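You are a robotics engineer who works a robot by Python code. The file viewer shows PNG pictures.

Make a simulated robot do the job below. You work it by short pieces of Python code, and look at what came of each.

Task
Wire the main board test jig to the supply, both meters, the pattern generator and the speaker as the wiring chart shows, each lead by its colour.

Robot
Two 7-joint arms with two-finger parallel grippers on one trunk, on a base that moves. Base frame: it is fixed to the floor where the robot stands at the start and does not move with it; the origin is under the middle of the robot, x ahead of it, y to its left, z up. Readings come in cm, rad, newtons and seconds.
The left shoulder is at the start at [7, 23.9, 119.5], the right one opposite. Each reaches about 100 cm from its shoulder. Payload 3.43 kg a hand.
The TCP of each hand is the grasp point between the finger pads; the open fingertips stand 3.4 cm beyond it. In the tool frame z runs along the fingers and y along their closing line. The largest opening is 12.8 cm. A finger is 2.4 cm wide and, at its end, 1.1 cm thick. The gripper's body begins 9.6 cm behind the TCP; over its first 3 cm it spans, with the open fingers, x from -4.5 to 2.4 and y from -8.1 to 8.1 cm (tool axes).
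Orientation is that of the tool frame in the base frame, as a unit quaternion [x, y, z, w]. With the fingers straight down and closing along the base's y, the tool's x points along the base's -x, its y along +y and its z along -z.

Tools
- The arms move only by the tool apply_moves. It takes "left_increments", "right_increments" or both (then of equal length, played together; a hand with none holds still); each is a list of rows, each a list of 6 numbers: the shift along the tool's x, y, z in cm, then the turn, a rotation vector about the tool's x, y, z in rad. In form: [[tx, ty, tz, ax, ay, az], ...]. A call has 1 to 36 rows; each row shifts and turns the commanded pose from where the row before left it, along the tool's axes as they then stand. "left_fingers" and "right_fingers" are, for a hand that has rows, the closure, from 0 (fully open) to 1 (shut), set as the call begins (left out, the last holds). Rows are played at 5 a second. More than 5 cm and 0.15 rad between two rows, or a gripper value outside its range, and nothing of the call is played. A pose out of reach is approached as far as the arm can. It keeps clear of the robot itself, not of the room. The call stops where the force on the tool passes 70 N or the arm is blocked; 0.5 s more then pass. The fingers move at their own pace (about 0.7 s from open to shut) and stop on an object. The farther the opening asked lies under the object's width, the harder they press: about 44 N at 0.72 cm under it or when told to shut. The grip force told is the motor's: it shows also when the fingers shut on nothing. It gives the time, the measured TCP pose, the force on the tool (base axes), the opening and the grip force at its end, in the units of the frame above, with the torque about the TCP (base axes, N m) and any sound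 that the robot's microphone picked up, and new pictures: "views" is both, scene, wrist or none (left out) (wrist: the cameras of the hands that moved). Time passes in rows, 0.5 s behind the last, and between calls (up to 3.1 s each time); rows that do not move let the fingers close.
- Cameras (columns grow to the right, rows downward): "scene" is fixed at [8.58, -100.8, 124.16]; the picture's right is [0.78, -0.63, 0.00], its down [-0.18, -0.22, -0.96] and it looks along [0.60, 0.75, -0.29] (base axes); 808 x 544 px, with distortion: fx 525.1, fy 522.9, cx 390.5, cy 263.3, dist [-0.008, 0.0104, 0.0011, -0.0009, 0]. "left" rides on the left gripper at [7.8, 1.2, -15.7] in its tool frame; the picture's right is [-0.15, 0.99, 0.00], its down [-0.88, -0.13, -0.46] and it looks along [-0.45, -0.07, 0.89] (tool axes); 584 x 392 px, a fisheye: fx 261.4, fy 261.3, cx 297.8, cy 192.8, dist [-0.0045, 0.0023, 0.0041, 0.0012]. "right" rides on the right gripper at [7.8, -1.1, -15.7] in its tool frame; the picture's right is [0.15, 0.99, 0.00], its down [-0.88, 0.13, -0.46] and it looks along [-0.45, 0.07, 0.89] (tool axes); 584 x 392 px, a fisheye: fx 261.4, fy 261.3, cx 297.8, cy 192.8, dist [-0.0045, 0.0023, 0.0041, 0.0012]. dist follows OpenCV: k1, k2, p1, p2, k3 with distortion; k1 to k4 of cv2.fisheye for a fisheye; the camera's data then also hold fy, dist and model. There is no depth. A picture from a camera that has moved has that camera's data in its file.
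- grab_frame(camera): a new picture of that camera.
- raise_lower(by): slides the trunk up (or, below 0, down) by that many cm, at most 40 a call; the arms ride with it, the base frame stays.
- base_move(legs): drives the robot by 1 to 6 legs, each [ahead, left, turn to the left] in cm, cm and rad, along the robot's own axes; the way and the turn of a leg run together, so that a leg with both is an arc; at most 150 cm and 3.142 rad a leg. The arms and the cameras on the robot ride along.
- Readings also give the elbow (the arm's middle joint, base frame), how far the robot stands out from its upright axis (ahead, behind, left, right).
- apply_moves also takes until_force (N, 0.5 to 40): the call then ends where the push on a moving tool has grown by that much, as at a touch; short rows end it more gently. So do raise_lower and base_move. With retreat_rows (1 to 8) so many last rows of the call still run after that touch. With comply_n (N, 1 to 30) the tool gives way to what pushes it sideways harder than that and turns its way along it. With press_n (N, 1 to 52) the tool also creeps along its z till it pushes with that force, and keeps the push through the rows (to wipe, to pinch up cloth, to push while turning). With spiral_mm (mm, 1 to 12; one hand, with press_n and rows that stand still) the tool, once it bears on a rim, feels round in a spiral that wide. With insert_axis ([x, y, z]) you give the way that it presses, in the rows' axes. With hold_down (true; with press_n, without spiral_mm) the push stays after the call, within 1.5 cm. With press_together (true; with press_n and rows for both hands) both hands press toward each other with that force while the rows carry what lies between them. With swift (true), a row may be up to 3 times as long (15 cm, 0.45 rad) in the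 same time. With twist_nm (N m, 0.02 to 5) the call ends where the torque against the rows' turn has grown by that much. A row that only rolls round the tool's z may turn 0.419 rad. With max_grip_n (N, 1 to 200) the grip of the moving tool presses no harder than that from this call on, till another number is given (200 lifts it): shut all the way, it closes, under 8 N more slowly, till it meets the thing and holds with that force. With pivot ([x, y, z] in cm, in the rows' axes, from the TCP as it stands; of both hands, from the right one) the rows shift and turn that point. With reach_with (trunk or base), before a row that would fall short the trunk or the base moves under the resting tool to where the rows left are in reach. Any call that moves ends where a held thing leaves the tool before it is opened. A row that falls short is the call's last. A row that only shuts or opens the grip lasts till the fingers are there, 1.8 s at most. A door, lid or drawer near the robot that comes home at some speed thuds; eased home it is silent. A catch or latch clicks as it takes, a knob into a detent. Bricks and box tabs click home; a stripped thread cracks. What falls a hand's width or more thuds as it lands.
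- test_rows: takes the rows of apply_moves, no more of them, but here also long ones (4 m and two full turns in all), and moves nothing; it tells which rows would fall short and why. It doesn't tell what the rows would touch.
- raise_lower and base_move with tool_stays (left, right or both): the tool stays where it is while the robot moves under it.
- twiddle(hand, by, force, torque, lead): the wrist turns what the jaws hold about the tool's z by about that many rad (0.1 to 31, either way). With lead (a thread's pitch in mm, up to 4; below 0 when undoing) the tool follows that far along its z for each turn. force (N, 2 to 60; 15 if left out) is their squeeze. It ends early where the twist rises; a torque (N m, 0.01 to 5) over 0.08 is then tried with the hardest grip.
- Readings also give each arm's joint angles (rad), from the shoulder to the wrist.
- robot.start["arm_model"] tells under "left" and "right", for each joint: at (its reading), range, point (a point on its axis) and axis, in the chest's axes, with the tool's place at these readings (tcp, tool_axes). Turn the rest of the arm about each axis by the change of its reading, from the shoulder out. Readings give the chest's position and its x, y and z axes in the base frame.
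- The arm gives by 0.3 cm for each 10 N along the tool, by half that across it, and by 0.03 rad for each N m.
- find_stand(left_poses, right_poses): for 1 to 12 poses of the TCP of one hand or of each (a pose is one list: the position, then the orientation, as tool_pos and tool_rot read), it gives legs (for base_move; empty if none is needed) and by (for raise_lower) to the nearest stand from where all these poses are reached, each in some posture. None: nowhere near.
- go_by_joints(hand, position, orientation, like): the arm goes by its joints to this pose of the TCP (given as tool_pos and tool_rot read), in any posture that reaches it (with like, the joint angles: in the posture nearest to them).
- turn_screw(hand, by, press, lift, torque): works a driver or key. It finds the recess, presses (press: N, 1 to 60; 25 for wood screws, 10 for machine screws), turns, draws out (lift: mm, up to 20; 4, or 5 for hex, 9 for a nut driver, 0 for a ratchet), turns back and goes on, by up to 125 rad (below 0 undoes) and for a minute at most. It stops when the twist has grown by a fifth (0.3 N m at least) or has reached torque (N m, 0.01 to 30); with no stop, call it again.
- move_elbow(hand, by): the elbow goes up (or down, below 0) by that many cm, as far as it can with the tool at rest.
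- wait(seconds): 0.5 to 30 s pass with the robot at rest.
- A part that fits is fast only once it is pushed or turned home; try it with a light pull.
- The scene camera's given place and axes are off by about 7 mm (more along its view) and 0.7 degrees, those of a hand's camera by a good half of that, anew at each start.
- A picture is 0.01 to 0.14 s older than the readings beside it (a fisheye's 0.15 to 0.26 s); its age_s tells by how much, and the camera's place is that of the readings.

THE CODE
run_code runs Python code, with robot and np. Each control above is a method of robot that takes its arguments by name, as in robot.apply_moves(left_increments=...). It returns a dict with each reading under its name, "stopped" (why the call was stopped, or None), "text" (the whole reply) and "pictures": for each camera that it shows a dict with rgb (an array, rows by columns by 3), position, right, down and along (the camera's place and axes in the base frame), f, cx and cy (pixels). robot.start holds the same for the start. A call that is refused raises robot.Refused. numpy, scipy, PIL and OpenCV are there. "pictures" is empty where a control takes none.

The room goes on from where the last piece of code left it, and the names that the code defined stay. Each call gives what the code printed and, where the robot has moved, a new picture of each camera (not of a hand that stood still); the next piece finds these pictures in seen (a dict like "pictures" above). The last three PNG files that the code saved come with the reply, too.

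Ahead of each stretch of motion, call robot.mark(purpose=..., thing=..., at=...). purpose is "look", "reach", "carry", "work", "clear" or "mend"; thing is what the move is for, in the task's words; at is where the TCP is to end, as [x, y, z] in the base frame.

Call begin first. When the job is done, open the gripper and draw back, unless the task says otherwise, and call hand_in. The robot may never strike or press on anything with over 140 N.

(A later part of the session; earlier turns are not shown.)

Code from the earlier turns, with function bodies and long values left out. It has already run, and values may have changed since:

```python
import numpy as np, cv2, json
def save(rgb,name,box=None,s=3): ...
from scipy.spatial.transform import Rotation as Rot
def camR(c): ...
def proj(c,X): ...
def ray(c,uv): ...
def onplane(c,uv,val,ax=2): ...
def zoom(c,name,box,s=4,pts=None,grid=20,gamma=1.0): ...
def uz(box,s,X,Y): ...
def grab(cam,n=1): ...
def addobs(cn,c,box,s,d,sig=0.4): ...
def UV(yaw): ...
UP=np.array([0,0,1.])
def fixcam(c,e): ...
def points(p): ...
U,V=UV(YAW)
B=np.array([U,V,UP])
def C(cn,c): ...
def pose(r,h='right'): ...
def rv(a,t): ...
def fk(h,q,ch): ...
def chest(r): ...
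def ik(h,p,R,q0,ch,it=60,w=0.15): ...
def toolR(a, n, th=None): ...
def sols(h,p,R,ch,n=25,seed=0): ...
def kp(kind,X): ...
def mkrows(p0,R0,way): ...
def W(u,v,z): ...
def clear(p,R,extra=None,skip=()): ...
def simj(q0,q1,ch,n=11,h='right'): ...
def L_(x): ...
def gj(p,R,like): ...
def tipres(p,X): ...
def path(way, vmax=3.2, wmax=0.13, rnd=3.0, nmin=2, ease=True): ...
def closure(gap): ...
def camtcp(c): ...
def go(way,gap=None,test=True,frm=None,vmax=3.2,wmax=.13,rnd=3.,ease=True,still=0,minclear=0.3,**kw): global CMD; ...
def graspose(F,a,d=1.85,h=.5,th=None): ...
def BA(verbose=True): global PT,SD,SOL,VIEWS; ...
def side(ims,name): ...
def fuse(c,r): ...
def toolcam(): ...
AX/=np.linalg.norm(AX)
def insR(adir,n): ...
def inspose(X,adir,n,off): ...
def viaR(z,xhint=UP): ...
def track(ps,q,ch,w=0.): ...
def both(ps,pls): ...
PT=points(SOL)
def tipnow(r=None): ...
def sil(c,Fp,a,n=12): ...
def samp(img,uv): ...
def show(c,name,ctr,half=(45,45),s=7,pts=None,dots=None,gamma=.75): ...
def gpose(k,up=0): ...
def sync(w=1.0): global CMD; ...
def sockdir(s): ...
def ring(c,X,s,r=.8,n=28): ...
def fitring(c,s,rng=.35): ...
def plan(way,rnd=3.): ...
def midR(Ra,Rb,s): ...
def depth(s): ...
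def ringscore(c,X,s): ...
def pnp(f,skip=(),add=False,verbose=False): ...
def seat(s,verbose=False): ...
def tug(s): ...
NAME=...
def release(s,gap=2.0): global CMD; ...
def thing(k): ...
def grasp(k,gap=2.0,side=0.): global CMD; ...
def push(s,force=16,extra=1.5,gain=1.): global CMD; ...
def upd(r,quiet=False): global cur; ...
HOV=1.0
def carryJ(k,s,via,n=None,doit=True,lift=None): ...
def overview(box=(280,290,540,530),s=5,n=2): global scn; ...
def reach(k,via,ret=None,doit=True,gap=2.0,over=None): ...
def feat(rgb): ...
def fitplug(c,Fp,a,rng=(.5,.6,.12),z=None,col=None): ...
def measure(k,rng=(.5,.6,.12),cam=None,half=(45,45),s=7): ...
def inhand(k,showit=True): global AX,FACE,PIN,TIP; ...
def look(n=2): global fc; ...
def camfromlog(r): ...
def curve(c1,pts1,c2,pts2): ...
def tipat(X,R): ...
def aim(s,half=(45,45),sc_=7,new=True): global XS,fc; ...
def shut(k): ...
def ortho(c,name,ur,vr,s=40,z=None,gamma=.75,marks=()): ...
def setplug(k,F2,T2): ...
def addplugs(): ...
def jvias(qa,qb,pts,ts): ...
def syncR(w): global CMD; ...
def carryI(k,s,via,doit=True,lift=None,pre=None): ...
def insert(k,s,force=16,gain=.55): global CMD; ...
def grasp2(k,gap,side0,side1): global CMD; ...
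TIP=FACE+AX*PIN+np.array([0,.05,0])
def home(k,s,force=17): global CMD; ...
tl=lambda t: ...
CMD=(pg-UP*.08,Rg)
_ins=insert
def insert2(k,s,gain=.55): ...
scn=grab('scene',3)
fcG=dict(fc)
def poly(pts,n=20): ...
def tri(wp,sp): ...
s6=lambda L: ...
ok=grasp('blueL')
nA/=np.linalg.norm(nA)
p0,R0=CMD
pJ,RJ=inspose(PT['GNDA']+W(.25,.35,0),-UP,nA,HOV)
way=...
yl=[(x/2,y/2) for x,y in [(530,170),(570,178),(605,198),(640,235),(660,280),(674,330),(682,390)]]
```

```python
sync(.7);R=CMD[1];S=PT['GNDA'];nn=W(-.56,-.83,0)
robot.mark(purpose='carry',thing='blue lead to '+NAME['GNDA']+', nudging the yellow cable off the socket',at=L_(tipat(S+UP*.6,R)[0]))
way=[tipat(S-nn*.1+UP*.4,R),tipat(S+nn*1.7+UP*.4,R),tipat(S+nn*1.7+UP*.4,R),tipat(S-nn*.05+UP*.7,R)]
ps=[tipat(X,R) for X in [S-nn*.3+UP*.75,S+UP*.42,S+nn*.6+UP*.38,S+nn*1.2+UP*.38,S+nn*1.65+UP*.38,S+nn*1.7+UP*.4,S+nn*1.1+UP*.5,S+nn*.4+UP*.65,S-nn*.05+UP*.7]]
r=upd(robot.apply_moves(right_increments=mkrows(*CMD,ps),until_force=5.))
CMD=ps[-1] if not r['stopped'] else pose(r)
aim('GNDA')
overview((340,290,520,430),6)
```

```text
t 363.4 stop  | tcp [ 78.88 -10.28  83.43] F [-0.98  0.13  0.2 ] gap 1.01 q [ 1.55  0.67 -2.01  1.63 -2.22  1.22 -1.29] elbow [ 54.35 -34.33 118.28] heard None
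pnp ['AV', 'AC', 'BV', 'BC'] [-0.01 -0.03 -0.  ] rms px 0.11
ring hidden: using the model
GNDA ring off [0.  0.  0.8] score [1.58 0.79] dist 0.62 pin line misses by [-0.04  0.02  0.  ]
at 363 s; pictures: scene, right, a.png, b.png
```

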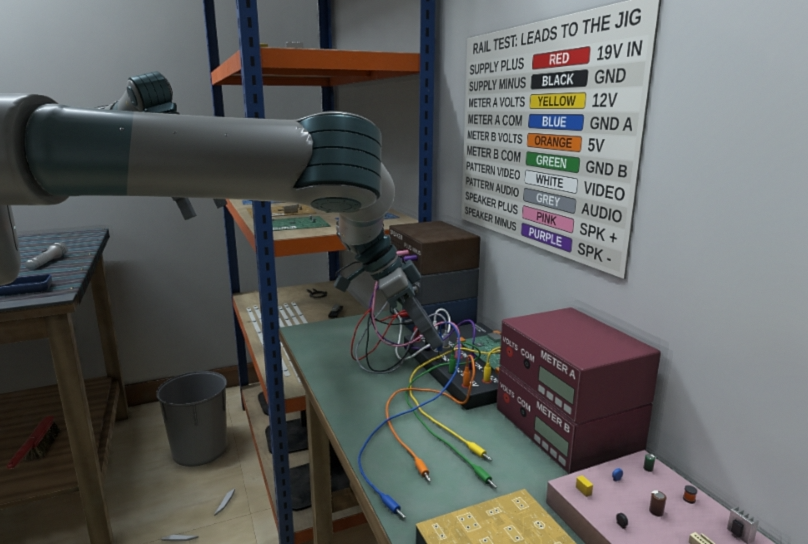

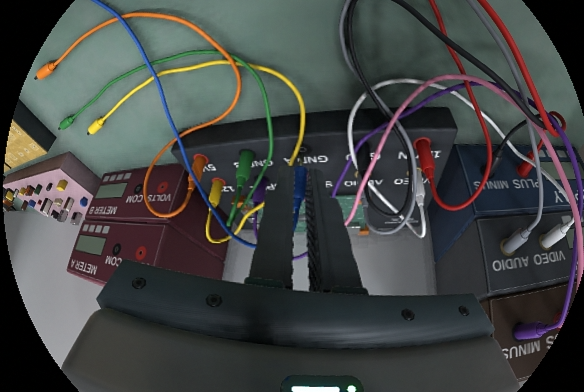

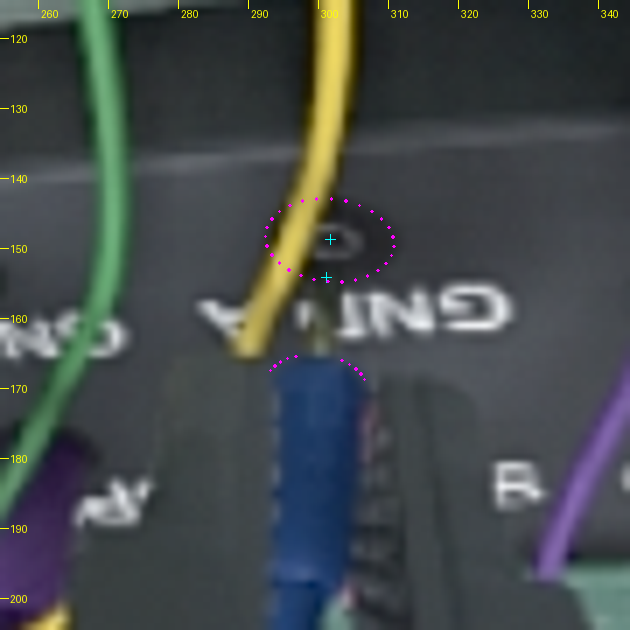

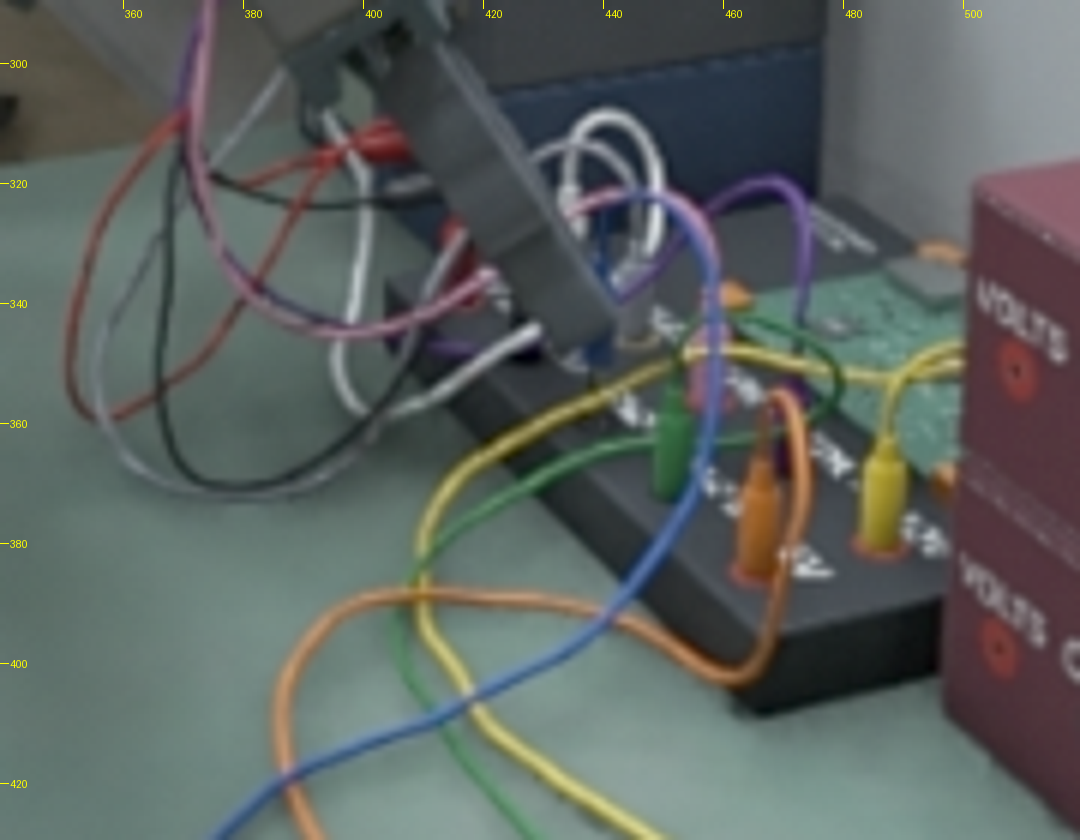

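```python
def cline(c,col,rows,x0,w=9):
    im=c['rgb'].astype(float);out=[]
    for y in rows:
        xs=np.arange(int(x0)-w,int(x0)+w+1);s=np.clip((im[y,xs,0]+im[y,xs,1])/2-im[y,xs,2]-25,0,None)
        if s.sum()<30: continue
        x0=(s*xs).sum()/s.sum();out.append((x0,y))
    return out
cw=C('right',fc);cs=C('scene',scn)
L=cline(fc,'yellow',range(124,164,4),302);print(np.round(L,1).tolist())
im=scn['rgb'].astype(float);sl=[]
for x in range(420,452,2):
    y0=int(367-(x-420)*.58);ys_=np.arange(y0-4,y0+5);s=np.clip((im[ys_,x,0]+im[ys_,x,1])/2-im[ys_,x,2]-15,0,None)
    sl.append((x,(s*ys_).sum()/s.sum()))
print(np.round(sl,1).tolist())
tri(L,sl)
print('socket in scene',proj(cs,[PT['GNDA']]),'GNDB',proj(cs,[PT['GNDB']]))
zoom(scn,'b.png',(415,335,475,385),14,gamma=.6)
```

```text
[[302.2, 124.0], [301.8, 128.0], [301.2, 132.0], [300.5, 136.0], [299.6, 140.0], [298.2, 144.0], [296.7, 148.0], [295.3, 152.0], [293.5, 156.0], [291.4, 160.0]]
[[420.0, 365.9], [422.0, 364.7], [424.0, 363.5], [426.0, 362.4], [428.0, 361.3], [430.0, 360.1], [432.0, 359.1], [434.0, 358.3], [436.0, 357.4], [438.0, 356.5], [440.0, 355.6], [442.0, 354.6], [444.0, 353.4], [446.0, 352.4], [448.0, 351.6], [450.0, 350.9]]
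(np.float64(302.2067510548523), 124) [ 78.4  -10.66  76.65] 0.12
(np.float64(301.8185053380783), 128) [ 78.65 -10.73  76.85] 0.14
(np.float64(301.2244897959184), 132) [ 78.95 -10.83  77.  ] 0.04
(np.float64(300.5347593582888), 136) [ 79.2  -10.92  77.2 ] 0.14
(np.float64(299.6127596439169), 140) [ 79.51 -11.05  77.35] 0.1
(np.float64(298.2284866468843), 144) [ 79.77 -11.2   77.55] 0.04
(np.float64(296.7241379310345), 148) [ 80.08 -11.38  77.7 ] 0.16
(np.float64(295.30576441102755), 152) [ 80.34 -11.54  77.9 ] 0.06
(np.float64(293.4870550161812), 156) [ 80.61 -11.74  78.1 ] 0.08
(np.float64(291.4430894308943), 160) [ 80.87 -11.96  78.3 ] 0.13
socket in scene [[438.84 359.97]] GNDB [[451.73 371.82]]
at 363 s; pictures: b.png
```

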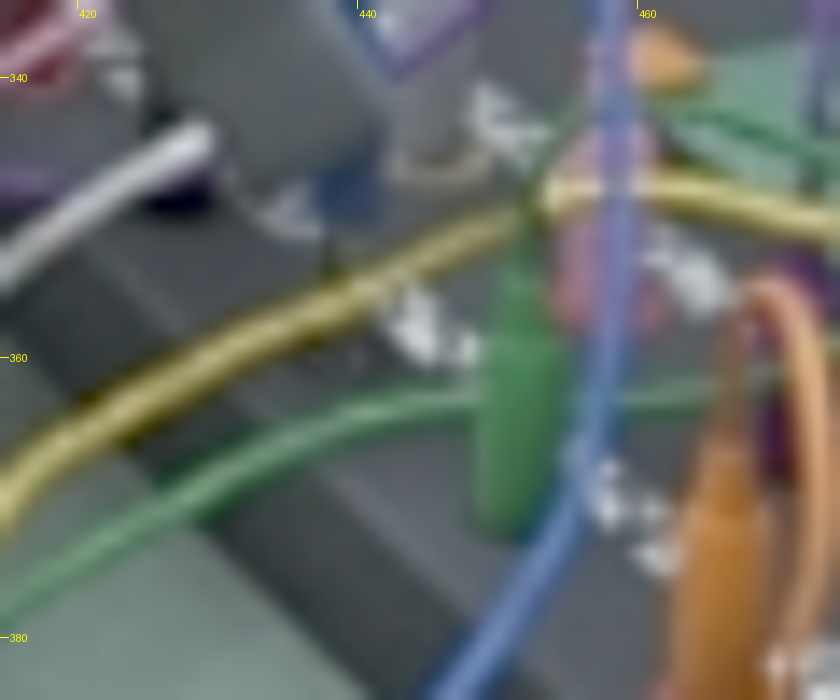

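```python
ok=_ins('blueL','GNDA',force=18,gain=.5);print(ok)
overview((415,325,475,385),14)
```

```text
press 5.0 s:  it sank and bears again, or is held from two sides; the com | heard snap went [-0.12  0.16 -0.75] depth 1.49 of 1.60 F [-1.26  0.04  3.  ] gap 1.01
pnp: only ['BV', 'BC']
GNDA face gap 0.10 [-0.02  0.07  0.1 ]
pull: from 3.0 stopped in row 7 (ri now -2.7 heard None
pnp: only ['BV', 'BC']
GNDA face gap 0.08 [-0.01  0.04  0.08]
True
at 371 s; pictures: scene, right, a.png, b.png
```

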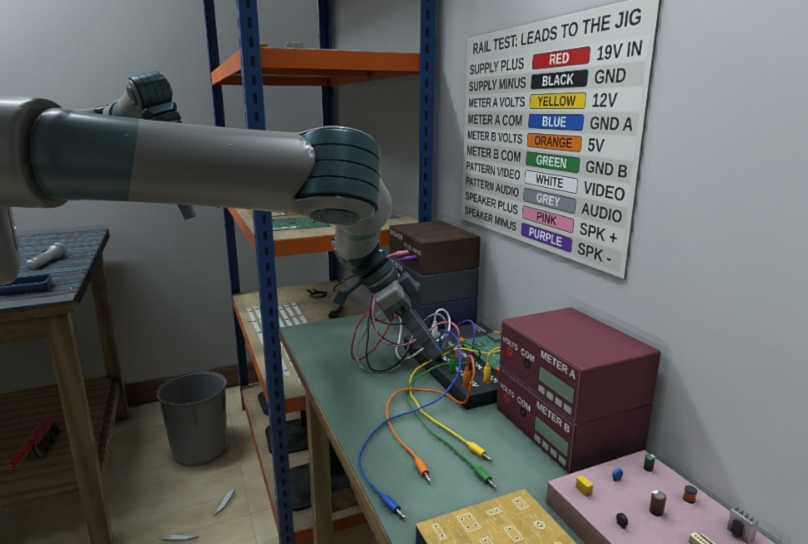

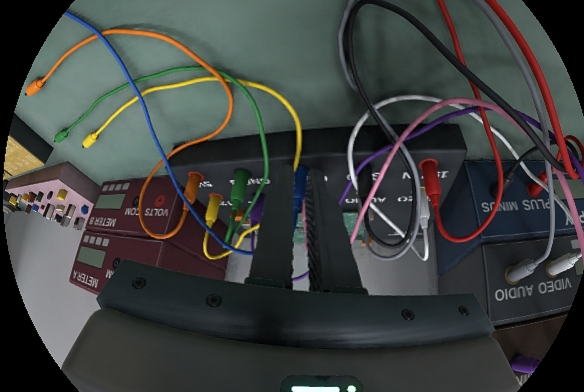

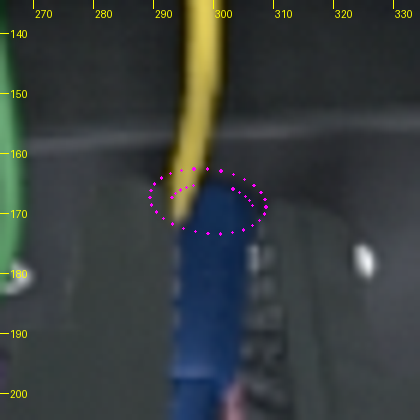

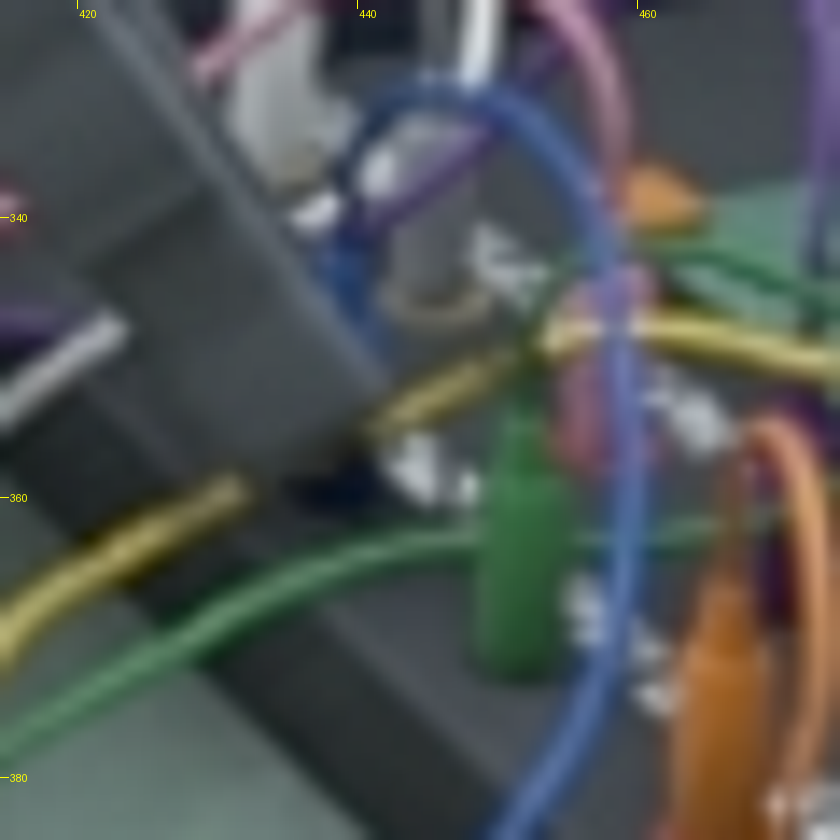

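```python
release('GNDA')
overview((340,330,540,544),5,n=3)
ortho(C('scene',scn),'c.png',(56,86),(-47,-10),s=26)
q0=np.array(cur['right_joint angles']);print(q0,B@CMD[0])
print([j['range'] for j in robot.start['arm_model']['right']['joints']] if 'joints' in robot.start['arm_model']['right'] else robot.start['arm_model']['right'])
```

```text
released: gap 2.06 F [-0.8  -0.13  0.3 ] None
[ 1.51  0.64 -2.02  1.62 -2.3   1.24 -1.22] [ 78.85 -10.42  81.28]
{'at': [-0.03979, 1.92719, 0.12531, 2.17712, -1.23168, 1.43379, -2.52968], 'range': [[-1.15192, 2.96706], [-0.40143, 2.56563], [-2.56563, 2.56563], [0.03491, 2.51327], [-2.86234, 2.86234], [-2.00713, 2.00713], [-3.00197, 3.00197]], 'point': [[6.6, -16.13, 0.08], [6.6, -23.75, 0.1], [6.77, -35.79, 4.6], [10.4, -63.73, 15.36], [21.02, -60.02, 15.02], [39.58, -46.99, 11.97], [39.61, -46.99, 6.47]], 'axis': [[0.0, -1.0, 0.0016], [-0.9993, 0.0001, 0.0365], [0.0127, -0.9366, 0.3501], [-0.091, 0.3476, 0.9332], [0.811, 0.5697, -0.1331], [-0.5753, 0.818, -0.0043], [0.0053, -0.0015, -1.0]], 'slides': [False, False, False, False, False, False, False], 'tcp': [39.71, -47.02, -11.63], 'tool_axes': [[-1.0, -0.001, -0.0053], [-0.001, 1.0, -0.0015], [0.0053, -0.0015, -1.0]]}
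at 372 s; pictures: scene, right, b.png, c.png
```

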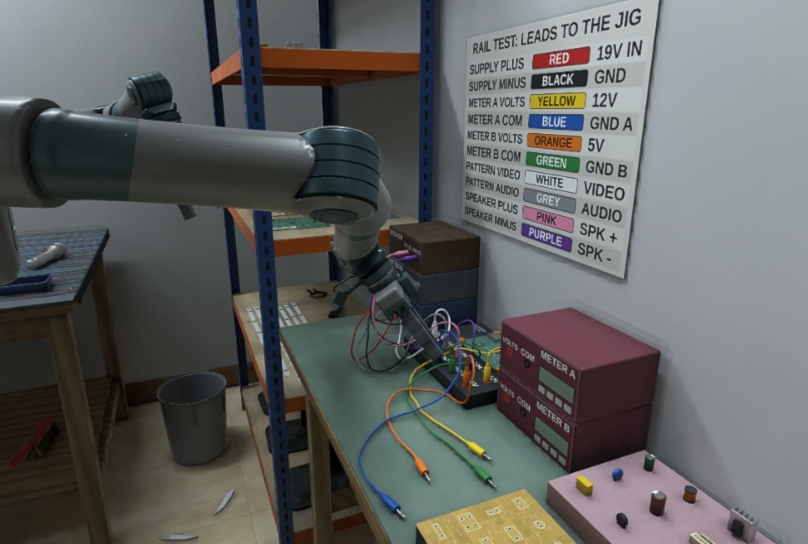

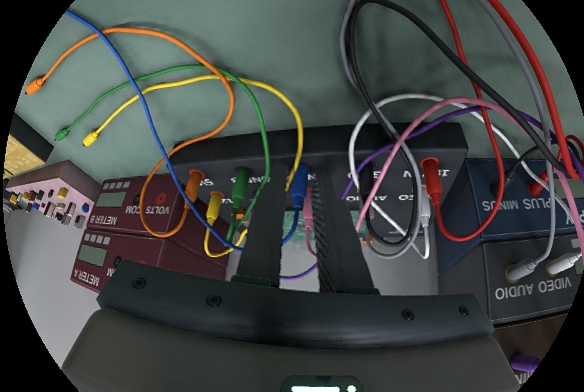

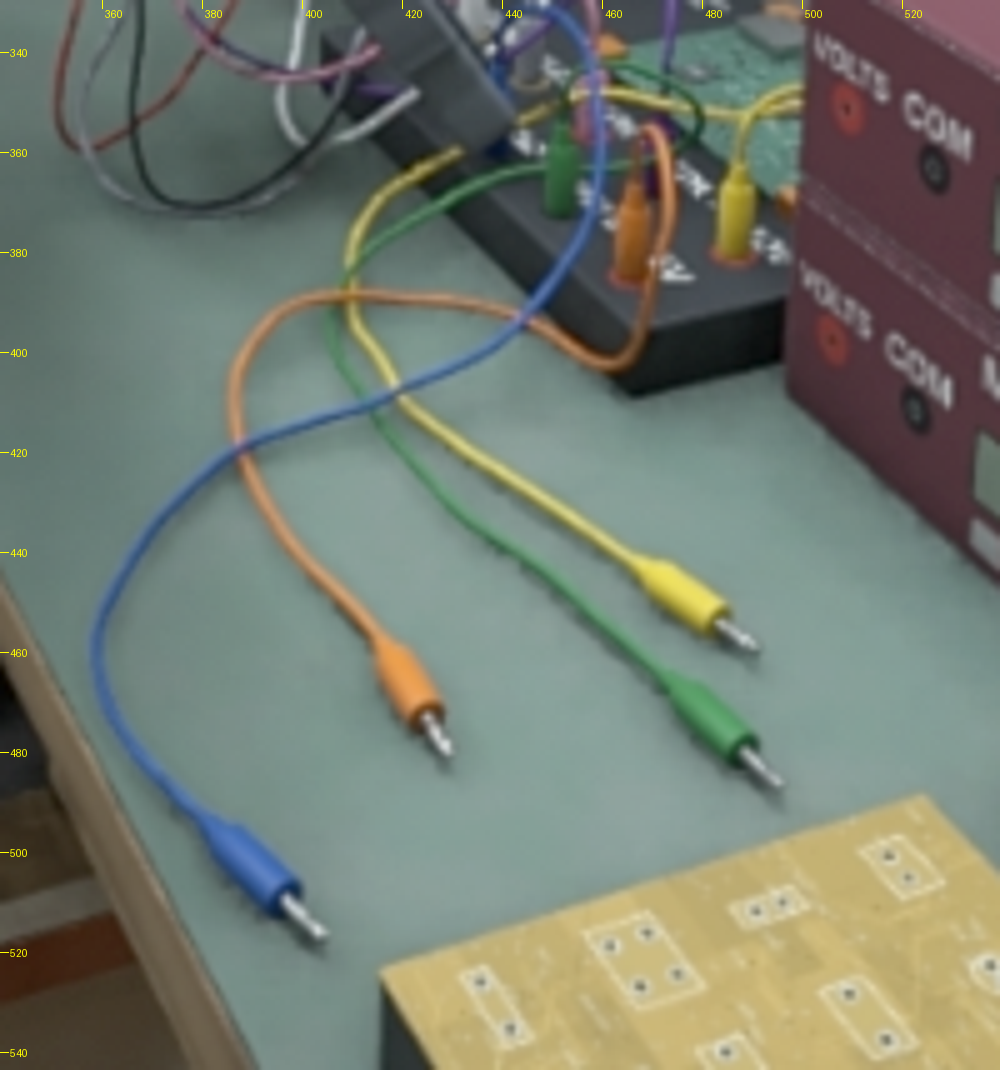

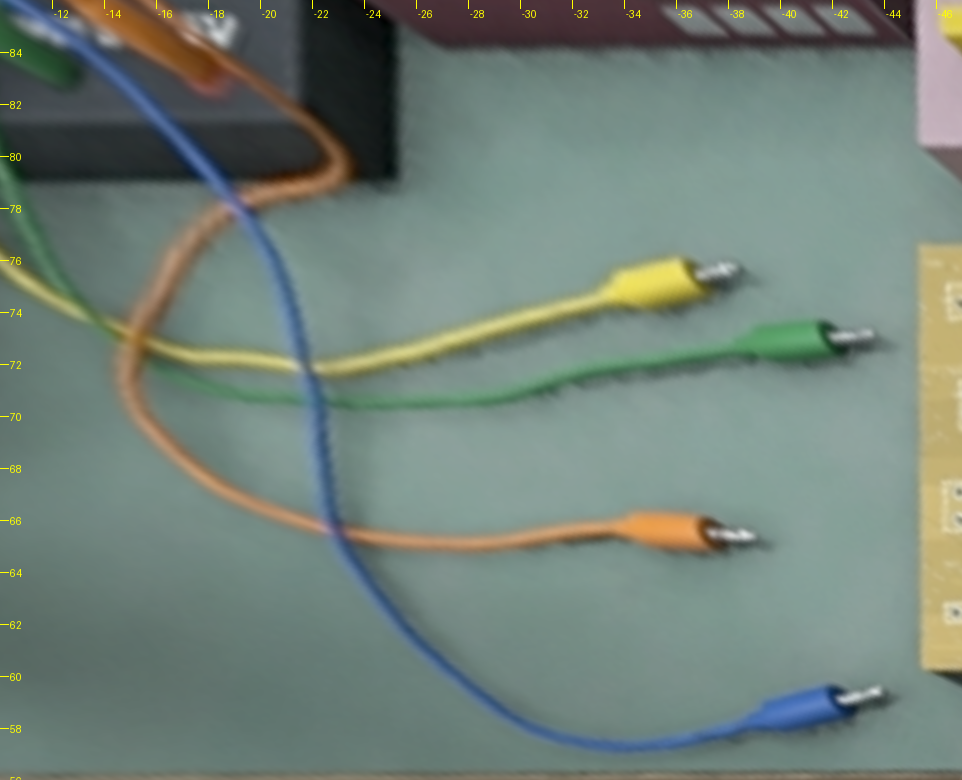

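```python
setplug('orangeR',(65.5,-37.2),(65.75,-33.6));setplug('yellowR',(75.45,-36.8),(74.75,-33.3));setplug('greenR',(73.05,-42.0),(72.7,-38.4));setplug('blueR',(59.15,-42.25),(58.35,-38.8))
ch=chest(cur);p0,R0=CMD
pr=p0-R0[:,2]*7+UP*1.5
qa=ik('right',pr,R0,q0,ch,w=0)[0]
ph,Rh=gpose('orangeR',2.5)
qb,e,mg,_=ik('right',ph+UP*5,Rh,[1.4,.8,-2.1,1.5,1.05,-1.85,-.35],ch);print(qa,qb,e,mg)
simj(qa,qb,ch)
```

```text
[ 1.62  0.67 -1.99  1.79 -2.21  1.36 -1.21] [ 1.56  0.71 -2.24  1.57  1.26 -1.86 -0.28] 4.626138459282322e-14 0.14254482483581699
0.0 [75.19 -8.98 88.57] z [ 0.52 -0.21 -0.83] elb [ 54.31 -34.19 120.93] off 0.0 ('plug GND', np.float64(5.6))
0.1 [68.89 -2.88 84.04] z [ 0.23  0.08 -0.97] elb [ 54.27 -34.35 120.63] off 9.9 ('table', np.float64(6.2))
0.2 [64.48  3.95 84.16] z [ 0.02  0.4  -0.91] elb [ 54.21 -34.51 120.33] off 17.4 ('table', np.float64(6.2))
0.3 [64.4   9.75 87.37] z [-0.    0.68 -0.73] elb [ 54.16 -34.67 120.03] off 21.6 ('plug KM', np.float64(9.5))
0.4 [69.02 12.42 91.06] z [ 0.17  0.83 -0.52] elb [ 54.1  -34.83 119.73] off 22.4 ('plug KM', np.float64(7.8))
0.5 [76.44 10.43 92.83] z [ 0.47  0.79 -0.4 ] elb [ 54.04 -34.99 119.44] off 19.9 ('plug KP', np.float64(0.3))
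0.6 [83.28  3.56 91.6 ] z [ 0.74  0.54 -0.41] elb [ 53.97 -35.15 119.15] off 15.2 ('stk', np.float64(-1.5))
0.7 [86.23 -6.79 88.04] z [ 0.85  0.14 -0.51] elb [ 53.9  -35.32 118.86] off 11.3 ('plug AUD', np.float64(4.3))
0.8 [ 83.54 -18.06  84.18] z [ 0.72 -0.3  -0.63] elb [ 53.83 -35.49 118.57] off 11.6 ('plug 12V', np.float64(1.1))
0.9 [ 75.81 -27.47  82.42] z [ 0.38 -0.65 -0.66] elb [ 53.75 -35.66 118.29] off 8.0 ('plug 5V', np.float64(4.8))
1.0 [ 65.78 -33.11  84.38] z [-0.06 -0.85 -0.53] elb [ 53.67 -35.84 118.01] off 0.0 ('table', np.float64(7.7))
at 372 s; pictures: none, as the robot has not moved
```

```python
rv=Rot.from_matrix(Rh@R0.T).as_rotvec();an=np.linalg.norm(rv);axx=rv/an;print(an,B@axx)
def Rlong(t): return Rot.from_rotvec(axx*(an-2*np.pi)*t).as_matrix()@R0
def mkway(Rf,ts,ctrl):
    P=np.array(ctrl);bez=lambda t:(1-t)**3*P[0]+3*t*(1-t)**2*P[1]+3*t*t*(1-t)*P[2]+t**3*P[3]
    return [(pr,R0)]+[(bez(t),Rf(t)) for t in ts]+[(ph+UP*4,Rh),(ph,Rh)]
ctrl=[pr,W(69,-12,93),W(65,-26,92),ph+UP*4]
ts=np.linspace(0,1,9)[1:-1]
for nm,Rf in (('long',Rlong),('joint',lambda t:fk('right',qa+(qb-qa)*t,ch)[1])):
    way=mkway(Rf,ts,ctrl);ps=path([CMD]+way,wmax=.14,rnd=2.5)
    print(nm,len(ps),min((clear(*x,skip=('table',)) for x in ps[3:]),key=lambda x:x[1]))
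    for p,R in way: print('  ',B@p,'z',B@R[:,2],'x',B@R[:,0],clear(p,R))
    print(track(ps,q0,ch,w=.05)[::3])
    rows=mkrows(*CMD,ps if len(ps)<=36 else ps[(len(ps)-1)%2::2])
    print(robot.test_rows(right_increments=rows)['text'])
```

```text
2.2798205172714137 [-0.42  0.67  0.61]
long 34 ('plug GND', np.float64(6.1))
   [75.19 -8.98 88.57] z [ 0.52 -0.21 -0.83] x [-0.78  0.29 -0.56] ('plug GND', np.float64(5.6))
   [ 72.98 -10.59  89.97] z [ 0.71 -0.24 -0.66] x [-0.43  0.61 -0.67] ('plug GNDA', np.float64(8.2))
   [ 71.   -13.02  90.84] z [ 0.81 -0.35 -0.47] x [ 0.01  0.81 -0.59] ('plug GNDB', np.float64(10.3))
   [ 69.29 -16.07  91.15] z [ 0.8  -0.52 -0.29] x [ 0.42  0.84 -0.34] ('plug GNDB', np.float64(11.3))
   [ 67.87 -19.51  90.87] z [ 0.69 -0.7  -0.16] x [0.72 0.7  0.03] ('table', np.float64(12.1))
   [ 66.78 -23.15  89.98] z [ 0.5  -0.86 -0.13] x [0.81 0.41 0.41] ('table', np.float64(10.4))
   [ 66.05 -26.77  88.45] z [ 0.27 -0.94 -0.19] x [0.69 0.05 0.72] ('table', np.float64(10.2))
   [ 65.71 -30.16  86.26] z [ 0.07 -0.94 -0.34] x [ 0.39 -0.29  0.88] ('table', np.float64(9.4))
   [ 65.78 -33.11  83.38] z [-0.06 -0.85 -0.53] x [-0.04 -0.53  0.85] ('table', np.float64(6.7))
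   [ 65.78 -33.11  79.38] z [-0.06 -0.85 -0.53] x [-0.04 -0.53  0.85] ('table', np.float64(2.7))
Traceback (most recent call last):
  File "code113", line 12, in <module>
    print(track(ps,q0,ch,w=.05)[::3])
          ~~~~~^^^^^^^^^^^^^^^^
  File "code18", line 7, in track
    q,e,mg,P_=ik('right',p,R,q,ch,it=12,w=w);out.append(np.r_[q,e])
              ~~^^^^^^^^^^^^^^^^^^^^^^^^^^^^
  File "code7", line 19, in ik
    pp,RR,P_,A_=fk(h,q,ch)
                ~~^^^^^^^^
  File "code7", line 10, in fk
    Ri=rv(m['ax'][i],q[i]-m['at'][i]);ti=m['pt'][i]-Ri@m['pt'][i]
TypeError: 'numpy.ndarray' object is not callable
at 372 s; pictures: none, as the robot has not moved
```

```python
import linecache,re
src7=''.join(linecache.getlines('code7'));print([l for l in src7.splitlines() if l.startswith('def rv') or l.startswith('rv')])
names=set()
for i in range(1,120):
    for l in linecache.getlines('code%d'%i):
        m=re.match(r'def (\w+)',l)
        if m: names.add(m.group(1))
print([n for n in names if not callable(globals().get(n))])
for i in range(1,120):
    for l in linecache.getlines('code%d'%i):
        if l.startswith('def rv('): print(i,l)
```

```text
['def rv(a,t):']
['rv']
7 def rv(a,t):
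at 372 s; pictures: none, as the robot has not moved
```

```python
Ls=src7.splitlines();i0=[i for i,l in enumerate(Ls) if l.startswith('def rv')][0];i1=i0+1
while Ls[i1].startswith(' '): i1+=1
exec('\n'.join(Ls[i0:i1]),globals());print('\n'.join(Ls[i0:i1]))
for nm,Rf in (('long',Rlong),('joint',lambda t:fk('right',qa+(qb-qa)*t,ch)[1])):
    way=mkway(Rf,ts,ctrl);ps=path([CMD]+way,wmax=.14,rnd=2.5)
    print(nm,len(ps),min((clear(*x,skip=('table',)) for x in ps[3:]),key=lambda x:x[1]))
    print(track(ps,q0,ch,w=.05)[::3])
    rows=mkrows(*CMD,ps if len(ps)<=36 else ps[(len(ps)-1)%2::2])
    print(robot.test_rows(right_increments=rows)['text'])
```

```text
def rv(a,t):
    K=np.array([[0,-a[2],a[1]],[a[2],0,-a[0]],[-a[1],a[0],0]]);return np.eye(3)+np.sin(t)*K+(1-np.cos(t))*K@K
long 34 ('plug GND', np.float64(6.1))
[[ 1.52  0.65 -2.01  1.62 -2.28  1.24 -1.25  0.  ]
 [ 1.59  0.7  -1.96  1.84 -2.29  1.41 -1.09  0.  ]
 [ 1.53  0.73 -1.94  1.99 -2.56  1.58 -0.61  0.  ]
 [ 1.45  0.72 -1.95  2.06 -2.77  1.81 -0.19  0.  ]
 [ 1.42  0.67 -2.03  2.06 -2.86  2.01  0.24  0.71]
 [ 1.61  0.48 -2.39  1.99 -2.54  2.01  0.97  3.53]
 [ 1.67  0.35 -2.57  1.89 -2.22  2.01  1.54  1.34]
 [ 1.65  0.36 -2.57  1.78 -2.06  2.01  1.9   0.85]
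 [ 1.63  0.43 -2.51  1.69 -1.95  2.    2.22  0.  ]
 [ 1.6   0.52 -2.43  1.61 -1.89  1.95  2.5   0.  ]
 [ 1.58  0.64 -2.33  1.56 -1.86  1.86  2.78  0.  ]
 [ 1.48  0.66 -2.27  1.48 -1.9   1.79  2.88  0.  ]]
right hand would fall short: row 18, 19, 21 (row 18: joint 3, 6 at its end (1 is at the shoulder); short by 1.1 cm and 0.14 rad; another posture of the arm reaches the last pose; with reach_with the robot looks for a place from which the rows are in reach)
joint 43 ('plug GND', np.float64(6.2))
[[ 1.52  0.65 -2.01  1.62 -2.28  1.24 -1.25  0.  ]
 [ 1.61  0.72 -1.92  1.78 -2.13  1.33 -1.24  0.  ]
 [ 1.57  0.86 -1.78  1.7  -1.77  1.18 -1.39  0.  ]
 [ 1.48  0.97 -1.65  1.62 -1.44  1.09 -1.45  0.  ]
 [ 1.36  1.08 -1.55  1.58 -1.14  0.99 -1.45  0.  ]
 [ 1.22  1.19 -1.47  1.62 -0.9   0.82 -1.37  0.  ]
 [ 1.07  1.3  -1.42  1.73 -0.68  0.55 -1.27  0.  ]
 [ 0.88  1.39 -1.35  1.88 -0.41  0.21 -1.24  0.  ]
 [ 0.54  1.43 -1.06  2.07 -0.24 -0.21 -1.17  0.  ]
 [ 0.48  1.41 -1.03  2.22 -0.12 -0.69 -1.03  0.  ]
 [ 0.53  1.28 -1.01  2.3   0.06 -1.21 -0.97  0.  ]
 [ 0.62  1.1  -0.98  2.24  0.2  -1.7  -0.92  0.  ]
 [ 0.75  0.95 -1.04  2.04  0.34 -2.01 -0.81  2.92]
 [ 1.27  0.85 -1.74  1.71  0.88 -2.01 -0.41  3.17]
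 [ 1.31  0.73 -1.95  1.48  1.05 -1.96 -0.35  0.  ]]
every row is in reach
at 372 s; pictures: scene
```

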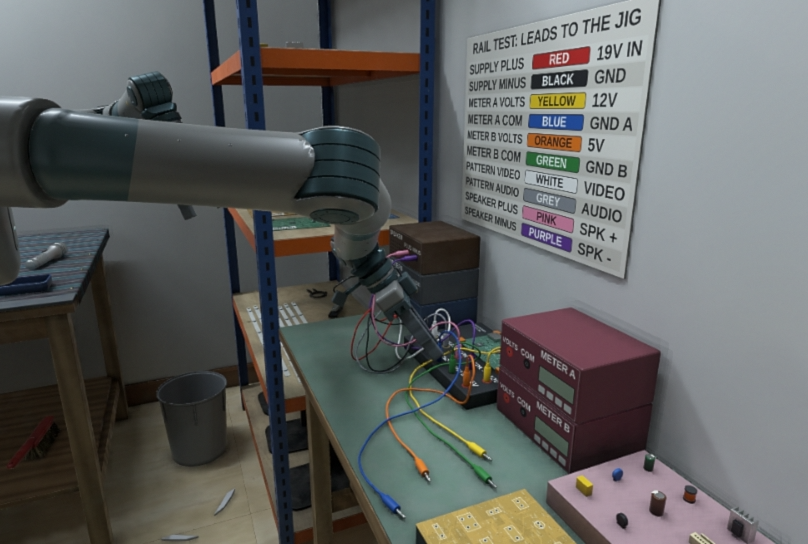

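```python
def bez(t,P=np.array([pr,W(70,-11,92),W(66,-22,92),ph+UP*3.5])): return (1-t)**3*P[0]+3*t*(1-t)**2*P[1]+3*t*t*(1-t)*P[2]+t**3*P[3]
res=[]
for zz in [(.5,.45,-.74),(.6,.4,-.7),(.45,.55,-.7),(.65,.25,-.72)]:
  for hd in (10,30,50):
    M=viaR(W(*zz),W(np.cos(np.radians(hd)),np.sin(np.radians(hd)),.6))
    a1=Rot.from_matrix(M@R0.T).magnitude();a2=Rot.from_matrix(Rh@M.T).magnitude();f=a1/(a1+a2)
    Rf=lambda t:midR(R0,M,t/f) if t<f else midR(M,Rh,(t-f)/(1-f))
    tt=sorted(list(np.linspace(0,1,7)[1:-1])+[f])
    way=[(p0-R0[:,2]*5+UP*1.,R0)]+[(bez(t),Rf(t)) for t in tt]+[(ph+UP*3.,Rh),(ph,Rh)]
    ps=path([CMD]+way,wmax=.147,rnd=3.5);T=track(ps,q0,ch,w=.05)
    print(zz,hd,round(a1,2),round(a2,2),len(ps),'maxerr %.1f'%T[:,7].max(),'maxstep %.2f'%abs(np.diff(T[:,:7],axis=0)).max(),T[-1,:7]);res.append((zz,hd,way,ps))
```

```text
(0.5, 0.45, -0.74) 10 2.75 2.09 37 maxerr 2.1 maxstep 0.25 [ 1.3   0.74 -1.93  1.48 -2.1   1.97  2.79]
(0.5, 0.45, -0.74) 30 2.48 2.27 37 maxerr 2.7 maxstep 0.24 [ 1.31  0.74 -1.95  1.48 -2.09  1.96  2.79]
(0.5, 0.45, -0.74) 50 2.19 2.46 36 maxerr 4.2 maxstep 0.24 [ 1.32  0.73 -1.97  1.48 -2.08  1.95  2.8 ]
(0.6, 0.4, -0.7) 10 2.77 2.02 37 maxerr 3.0 maxstep 0.22 [ 1.3   0.74 -1.94  1.48 -2.1   1.97  2.79]
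(0.6, 0.4, -0.7) 30 2.49 2.2 36 maxerr 4.0 maxstep 0.22 [ 1.31  0.73 -1.95  1.48 -2.09  1.96  2.8 ]
(0.6, 0.4, -0.7) 50 2.2 2.39 36 maxerr 3.4 maxstep 0.21 [ 1.32  0.73 -1.98  1.48 -2.07  1.95  2.8 ]
(0.45, 0.55, -0.7) 10 2.76 2.18 38 maxerr 2.1 maxstep 0.31 [ 1.29  0.74 -1.93  1.48 -2.11  1.97  2.79]
(0.45, 0.55, -0.7) 30 2.51 2.34 37 maxerr 3.0 maxstep 0.30 [ 1.3   0.74 -1.94  1.48 -2.1   1.96  2.79]
(0.45, 0.55, -0.7) 50 2.23 2.52 37 maxerr 4.2 maxstep 0.31 [ 1.31  0.73 -1.96  1.48 -2.09  1.96  2.8 ]
(0.65, 0.25, -0.72) 10 2.75 1.91 36 maxerr 3.0 maxstep 0.18 [ 1.3   0.74 -1.94  1.48 -2.09  1.96  2.79]
(0.65, 0.25, -0.72) 30 2.46 2.1 35 maxerr 4.0 maxstep 0.19 [ 1.32  0.73 -1.96  1.48 -2.08  1.95  2.8 ]
(0.65, 0.25, -0.72) 50 2.17 2.3 35 maxerr 4.0 maxstep 0.19 [ 1.33  0.73 -1.99  1.48 -2.06  1.94  2.81]
at 372 s; pictures: none, as the robot has not moved
```

```python
RfJ=lambda t:fk('right',qa+(qb-qa)*t,ch)[1]
PB=np.array([pr,W(71,-12,92),W(70,-24,92),ph+UP*3.5])
wayB=[(bez(t,PB),RfJ(t)) for t in np.linspace(0,1,11)[1:-1]]+[(ph+UP*3.,midR(RfJ(.9),Rh,.85)),(ph,Rh)]
ps=path([(pr,R0)]+wayB,wmax=.148,rnd=3.);print(len(ps),min((clear(*x,skip=('table',)) for x in ps),key=lambda x:x[1]))
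T=track([(pr,R0)]+ps,q0,ch,w=.05);print(T[::3])
pI,RI=inspose(PT['BV'],U,UP,0)
chain=[(pr,R0)]+ps[1::2]+[ps[-1],gpose('orangeR'),(gpose('orangeR')[0]+UP*5,Rh),(W(71,-30,84),midR(Rh,RI,.6)),(pI-U*4,RI),(pI,RI)]
print(len(chain),robot.test_rows(right_increments=mkrows(*CMD,chain))['text'])
```

```text
39 ('plug GND', np.float64(5.8))
[[ 1.62  0.68 -1.98  1.79 -2.21  1.37 -1.21  0.  ]
 [ 1.6   0.78 -1.87  1.74 -1.97  1.25 -1.32  0.  ]
 [ 1.54  0.89 -1.73  1.62 -1.6   1.13 -1.46  0.  ]
 [ 1.42  0.99 -1.6   1.53 -1.26  1.06 -1.5   0.  ]
 [ 1.29  1.09 -1.5   1.51 -0.98  0.94 -1.45  0.  ]
 [ 1.13  1.2  -1.43  1.58 -0.75  0.72 -1.34  0.  ]
 [ 0.99  1.3  -1.39  1.73 -0.55  0.39 -1.22  0.  ]
 [ 0.87  1.38 -1.37  1.92 -0.38 -0.02 -1.1   0.  ]
 [ 0.85  1.39 -1.4   2.1  -0.19 -0.5  -0.99  0.  ]
 [ 0.86  1.31 -1.38  2.21  0.01 -1.01 -0.91  0.  ]
 [ 0.89  1.17 -1.33  2.21  0.21 -1.51 -0.81  0.  ]
 [ 0.94  1.01 -1.31  2.05  0.41 -1.91 -0.7   0.  ]
 [ 1.17  0.88 -1.61  1.76  0.74 -2.01 -0.48  2.93]
 [ 1.27  0.75 -1.88  1.48  1.   -2.   -0.37  0.  ]]
26 every row is in reach
at 372 s; pictures: scene
```

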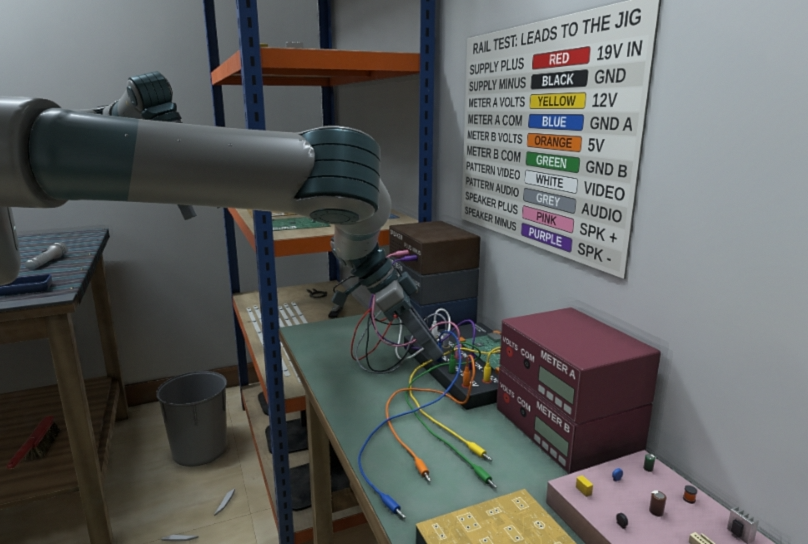

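```python
robot.mark(purpose='clear',thing='plug in '+NAME['GNDA'],at=L_(bez(.13,PB)))
r=go([(p0-R0[:,2]*5+UP*1.,R0),(bez(.04,PB),RfJ(.04)),(bez(.13,PB),RfJ(.13))],wmax=.148,rnd=2.,test=False)
robot.mark(purpose='reach',thing=thing('orangeR'),at=L_(gpose('orangeR')[0]))
r=go(wayB[1:],wmax=.148,rnd=3.,test=False)
measure('orangeR',half=(45,50),s=6)
overview((340,300,540,544),4)
```

```text
t 375.3 stop  | tcp [ 73.55 -10.26  89.53] F [ 0.54 -0.78  0.5 ] gap 2.06 q [ 1.57  0.87 -1.77  1.67 -1.68  1.14 -1.41] elbow [ 50.87 -41.88 119.52] heard None
   rows 9 clear ('plug GNDA', np.float64(1.4)) err [-0.15  0.33 -0.19] rot err [-0.011, -0.014, -0.007]
t 383.2 stop  | tcp [ 65.69 -32.82  79.23] F [0.6  0.07 0.3 ] gap 2.06 q [ 1.32  0.73 -1.98  1.5   1.07 -1.96 -0.3 ] elbow [ 52.11 -37.03 110.6 ] heard None
   rows 34 clear ('plug GNDA', np.float64(7.6)) err [-0.1   0.29 -0.15] rot err [-0.009, -0.014, -0.006]
orangeR moved by / score [-0.08  0.05  0.02  0.7 ] face [ 65.44 -37.25  74.62] dir [-0.054, -0.999, 0.0]
at 383 s; pictures: scene, right, a.png, b.png
```

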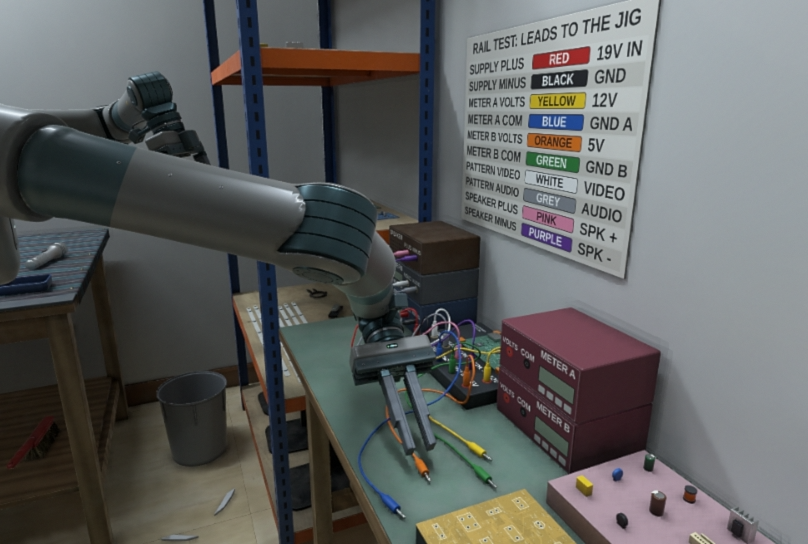

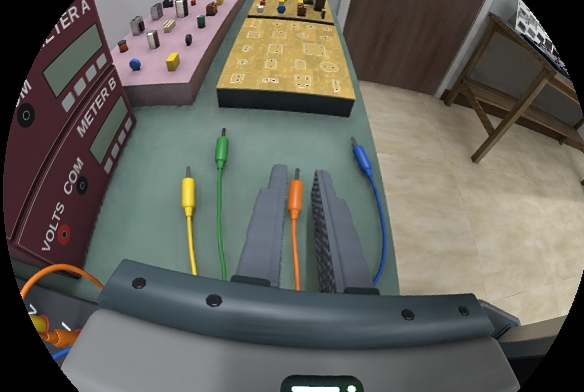

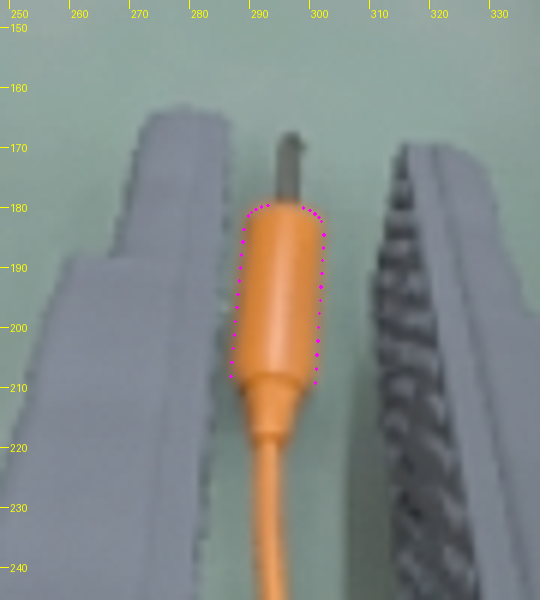

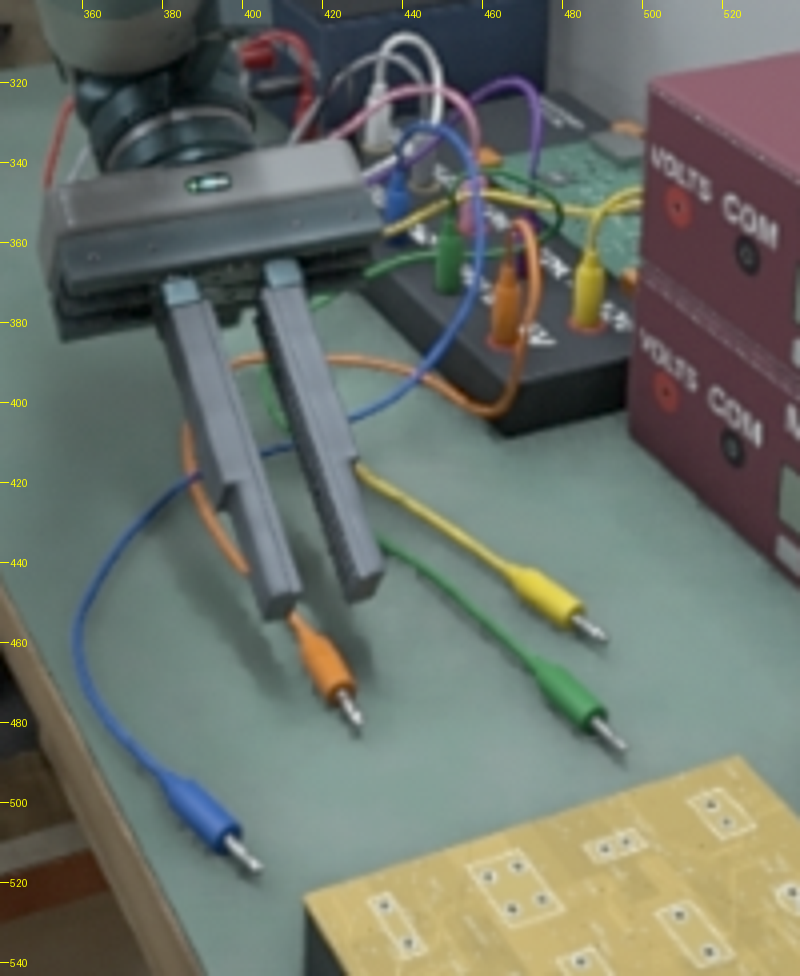

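```python
c0=C('right',fc)
for k in('yellowR','greenR','blueR'): measure(k,cam=c0)
syncR(.8)
ok=grasp('orangeR')
if ok:
    carryI('orangeR','BV',[(W(67.5,-32,82.5),.35),(W(72,-29.8,82.5),.85)],lift=UP*3.5,pre=-U*2.5+UP*.3)
    overview((340,300,540,544),4)
```

```text
yellowR moved by / score [-0.16 -0.05  0.03  0.69] face [ 75.33 -36.77  74.62] dir [0.229, -0.973, 0.0]
greenR moved by / score [-0.12 -0.16  0.    0.62] face [ 72.92 -41.85  74.62] dir [0.101, -0.995, 0.0]
blueR moved by / score [-0.13 -0.11  0.01  0.64] face [ 59.   -42.17  74.62] dir [0.233, -0.972, 0.0]
t 385.8 stop stopped in row 8 (right hand): the force on the tool changed by as muc | tcp [ 65.51 -33.17  76.86] F [-1.38 -0.62  0.7 ] gap 2.06 q [ 1.31  0.7  -2.04  1.46  1.08 -1.89 -0.3 ] elbow [ 52.44 -36.23 110.25] heard None
   rows 8 clear ('jig', np.float64(6.9)) err [-0.16 -0.01  0.23] rot err [-0.009, -0.005, -0.004]
gap 1.02 F [-0.55  0.46 -0.3 ]
corner reading off by -0.03
in hand: shift 0.0 face [0.31 0.   4.71] ax [0.53 0.   0.85]
t 390.9 stop  | tcp [ 77.37 -29.21  79.99] F [-0.62  0.34 -0.3 ] gap 1.02 q [ 1.39  1.13 -2.13  1.84 -0.08 -0.93 -1.12] elbow [ 43.57 -51.24 114.26] heard None
   rows 18 clear ('jig', np.float64(2.7)) err [-0.22 -0.07 -0.11] rot err [-0.006, -0.002, -0.001]
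pnp ['AV', 'AC', 'BV', 'BC'] [ 0.02 -0.05  0.19] rms px 0.10
BV ring off [-0.    0.    0.82] score [1.79 1.  ] dist 1.21 pin line misses by [-0.   -0.17  0.14]
   fused-cmd [-0.21 -0.13  0.12]
at 391 s; pictures: scene, right, a.png, b.png
```

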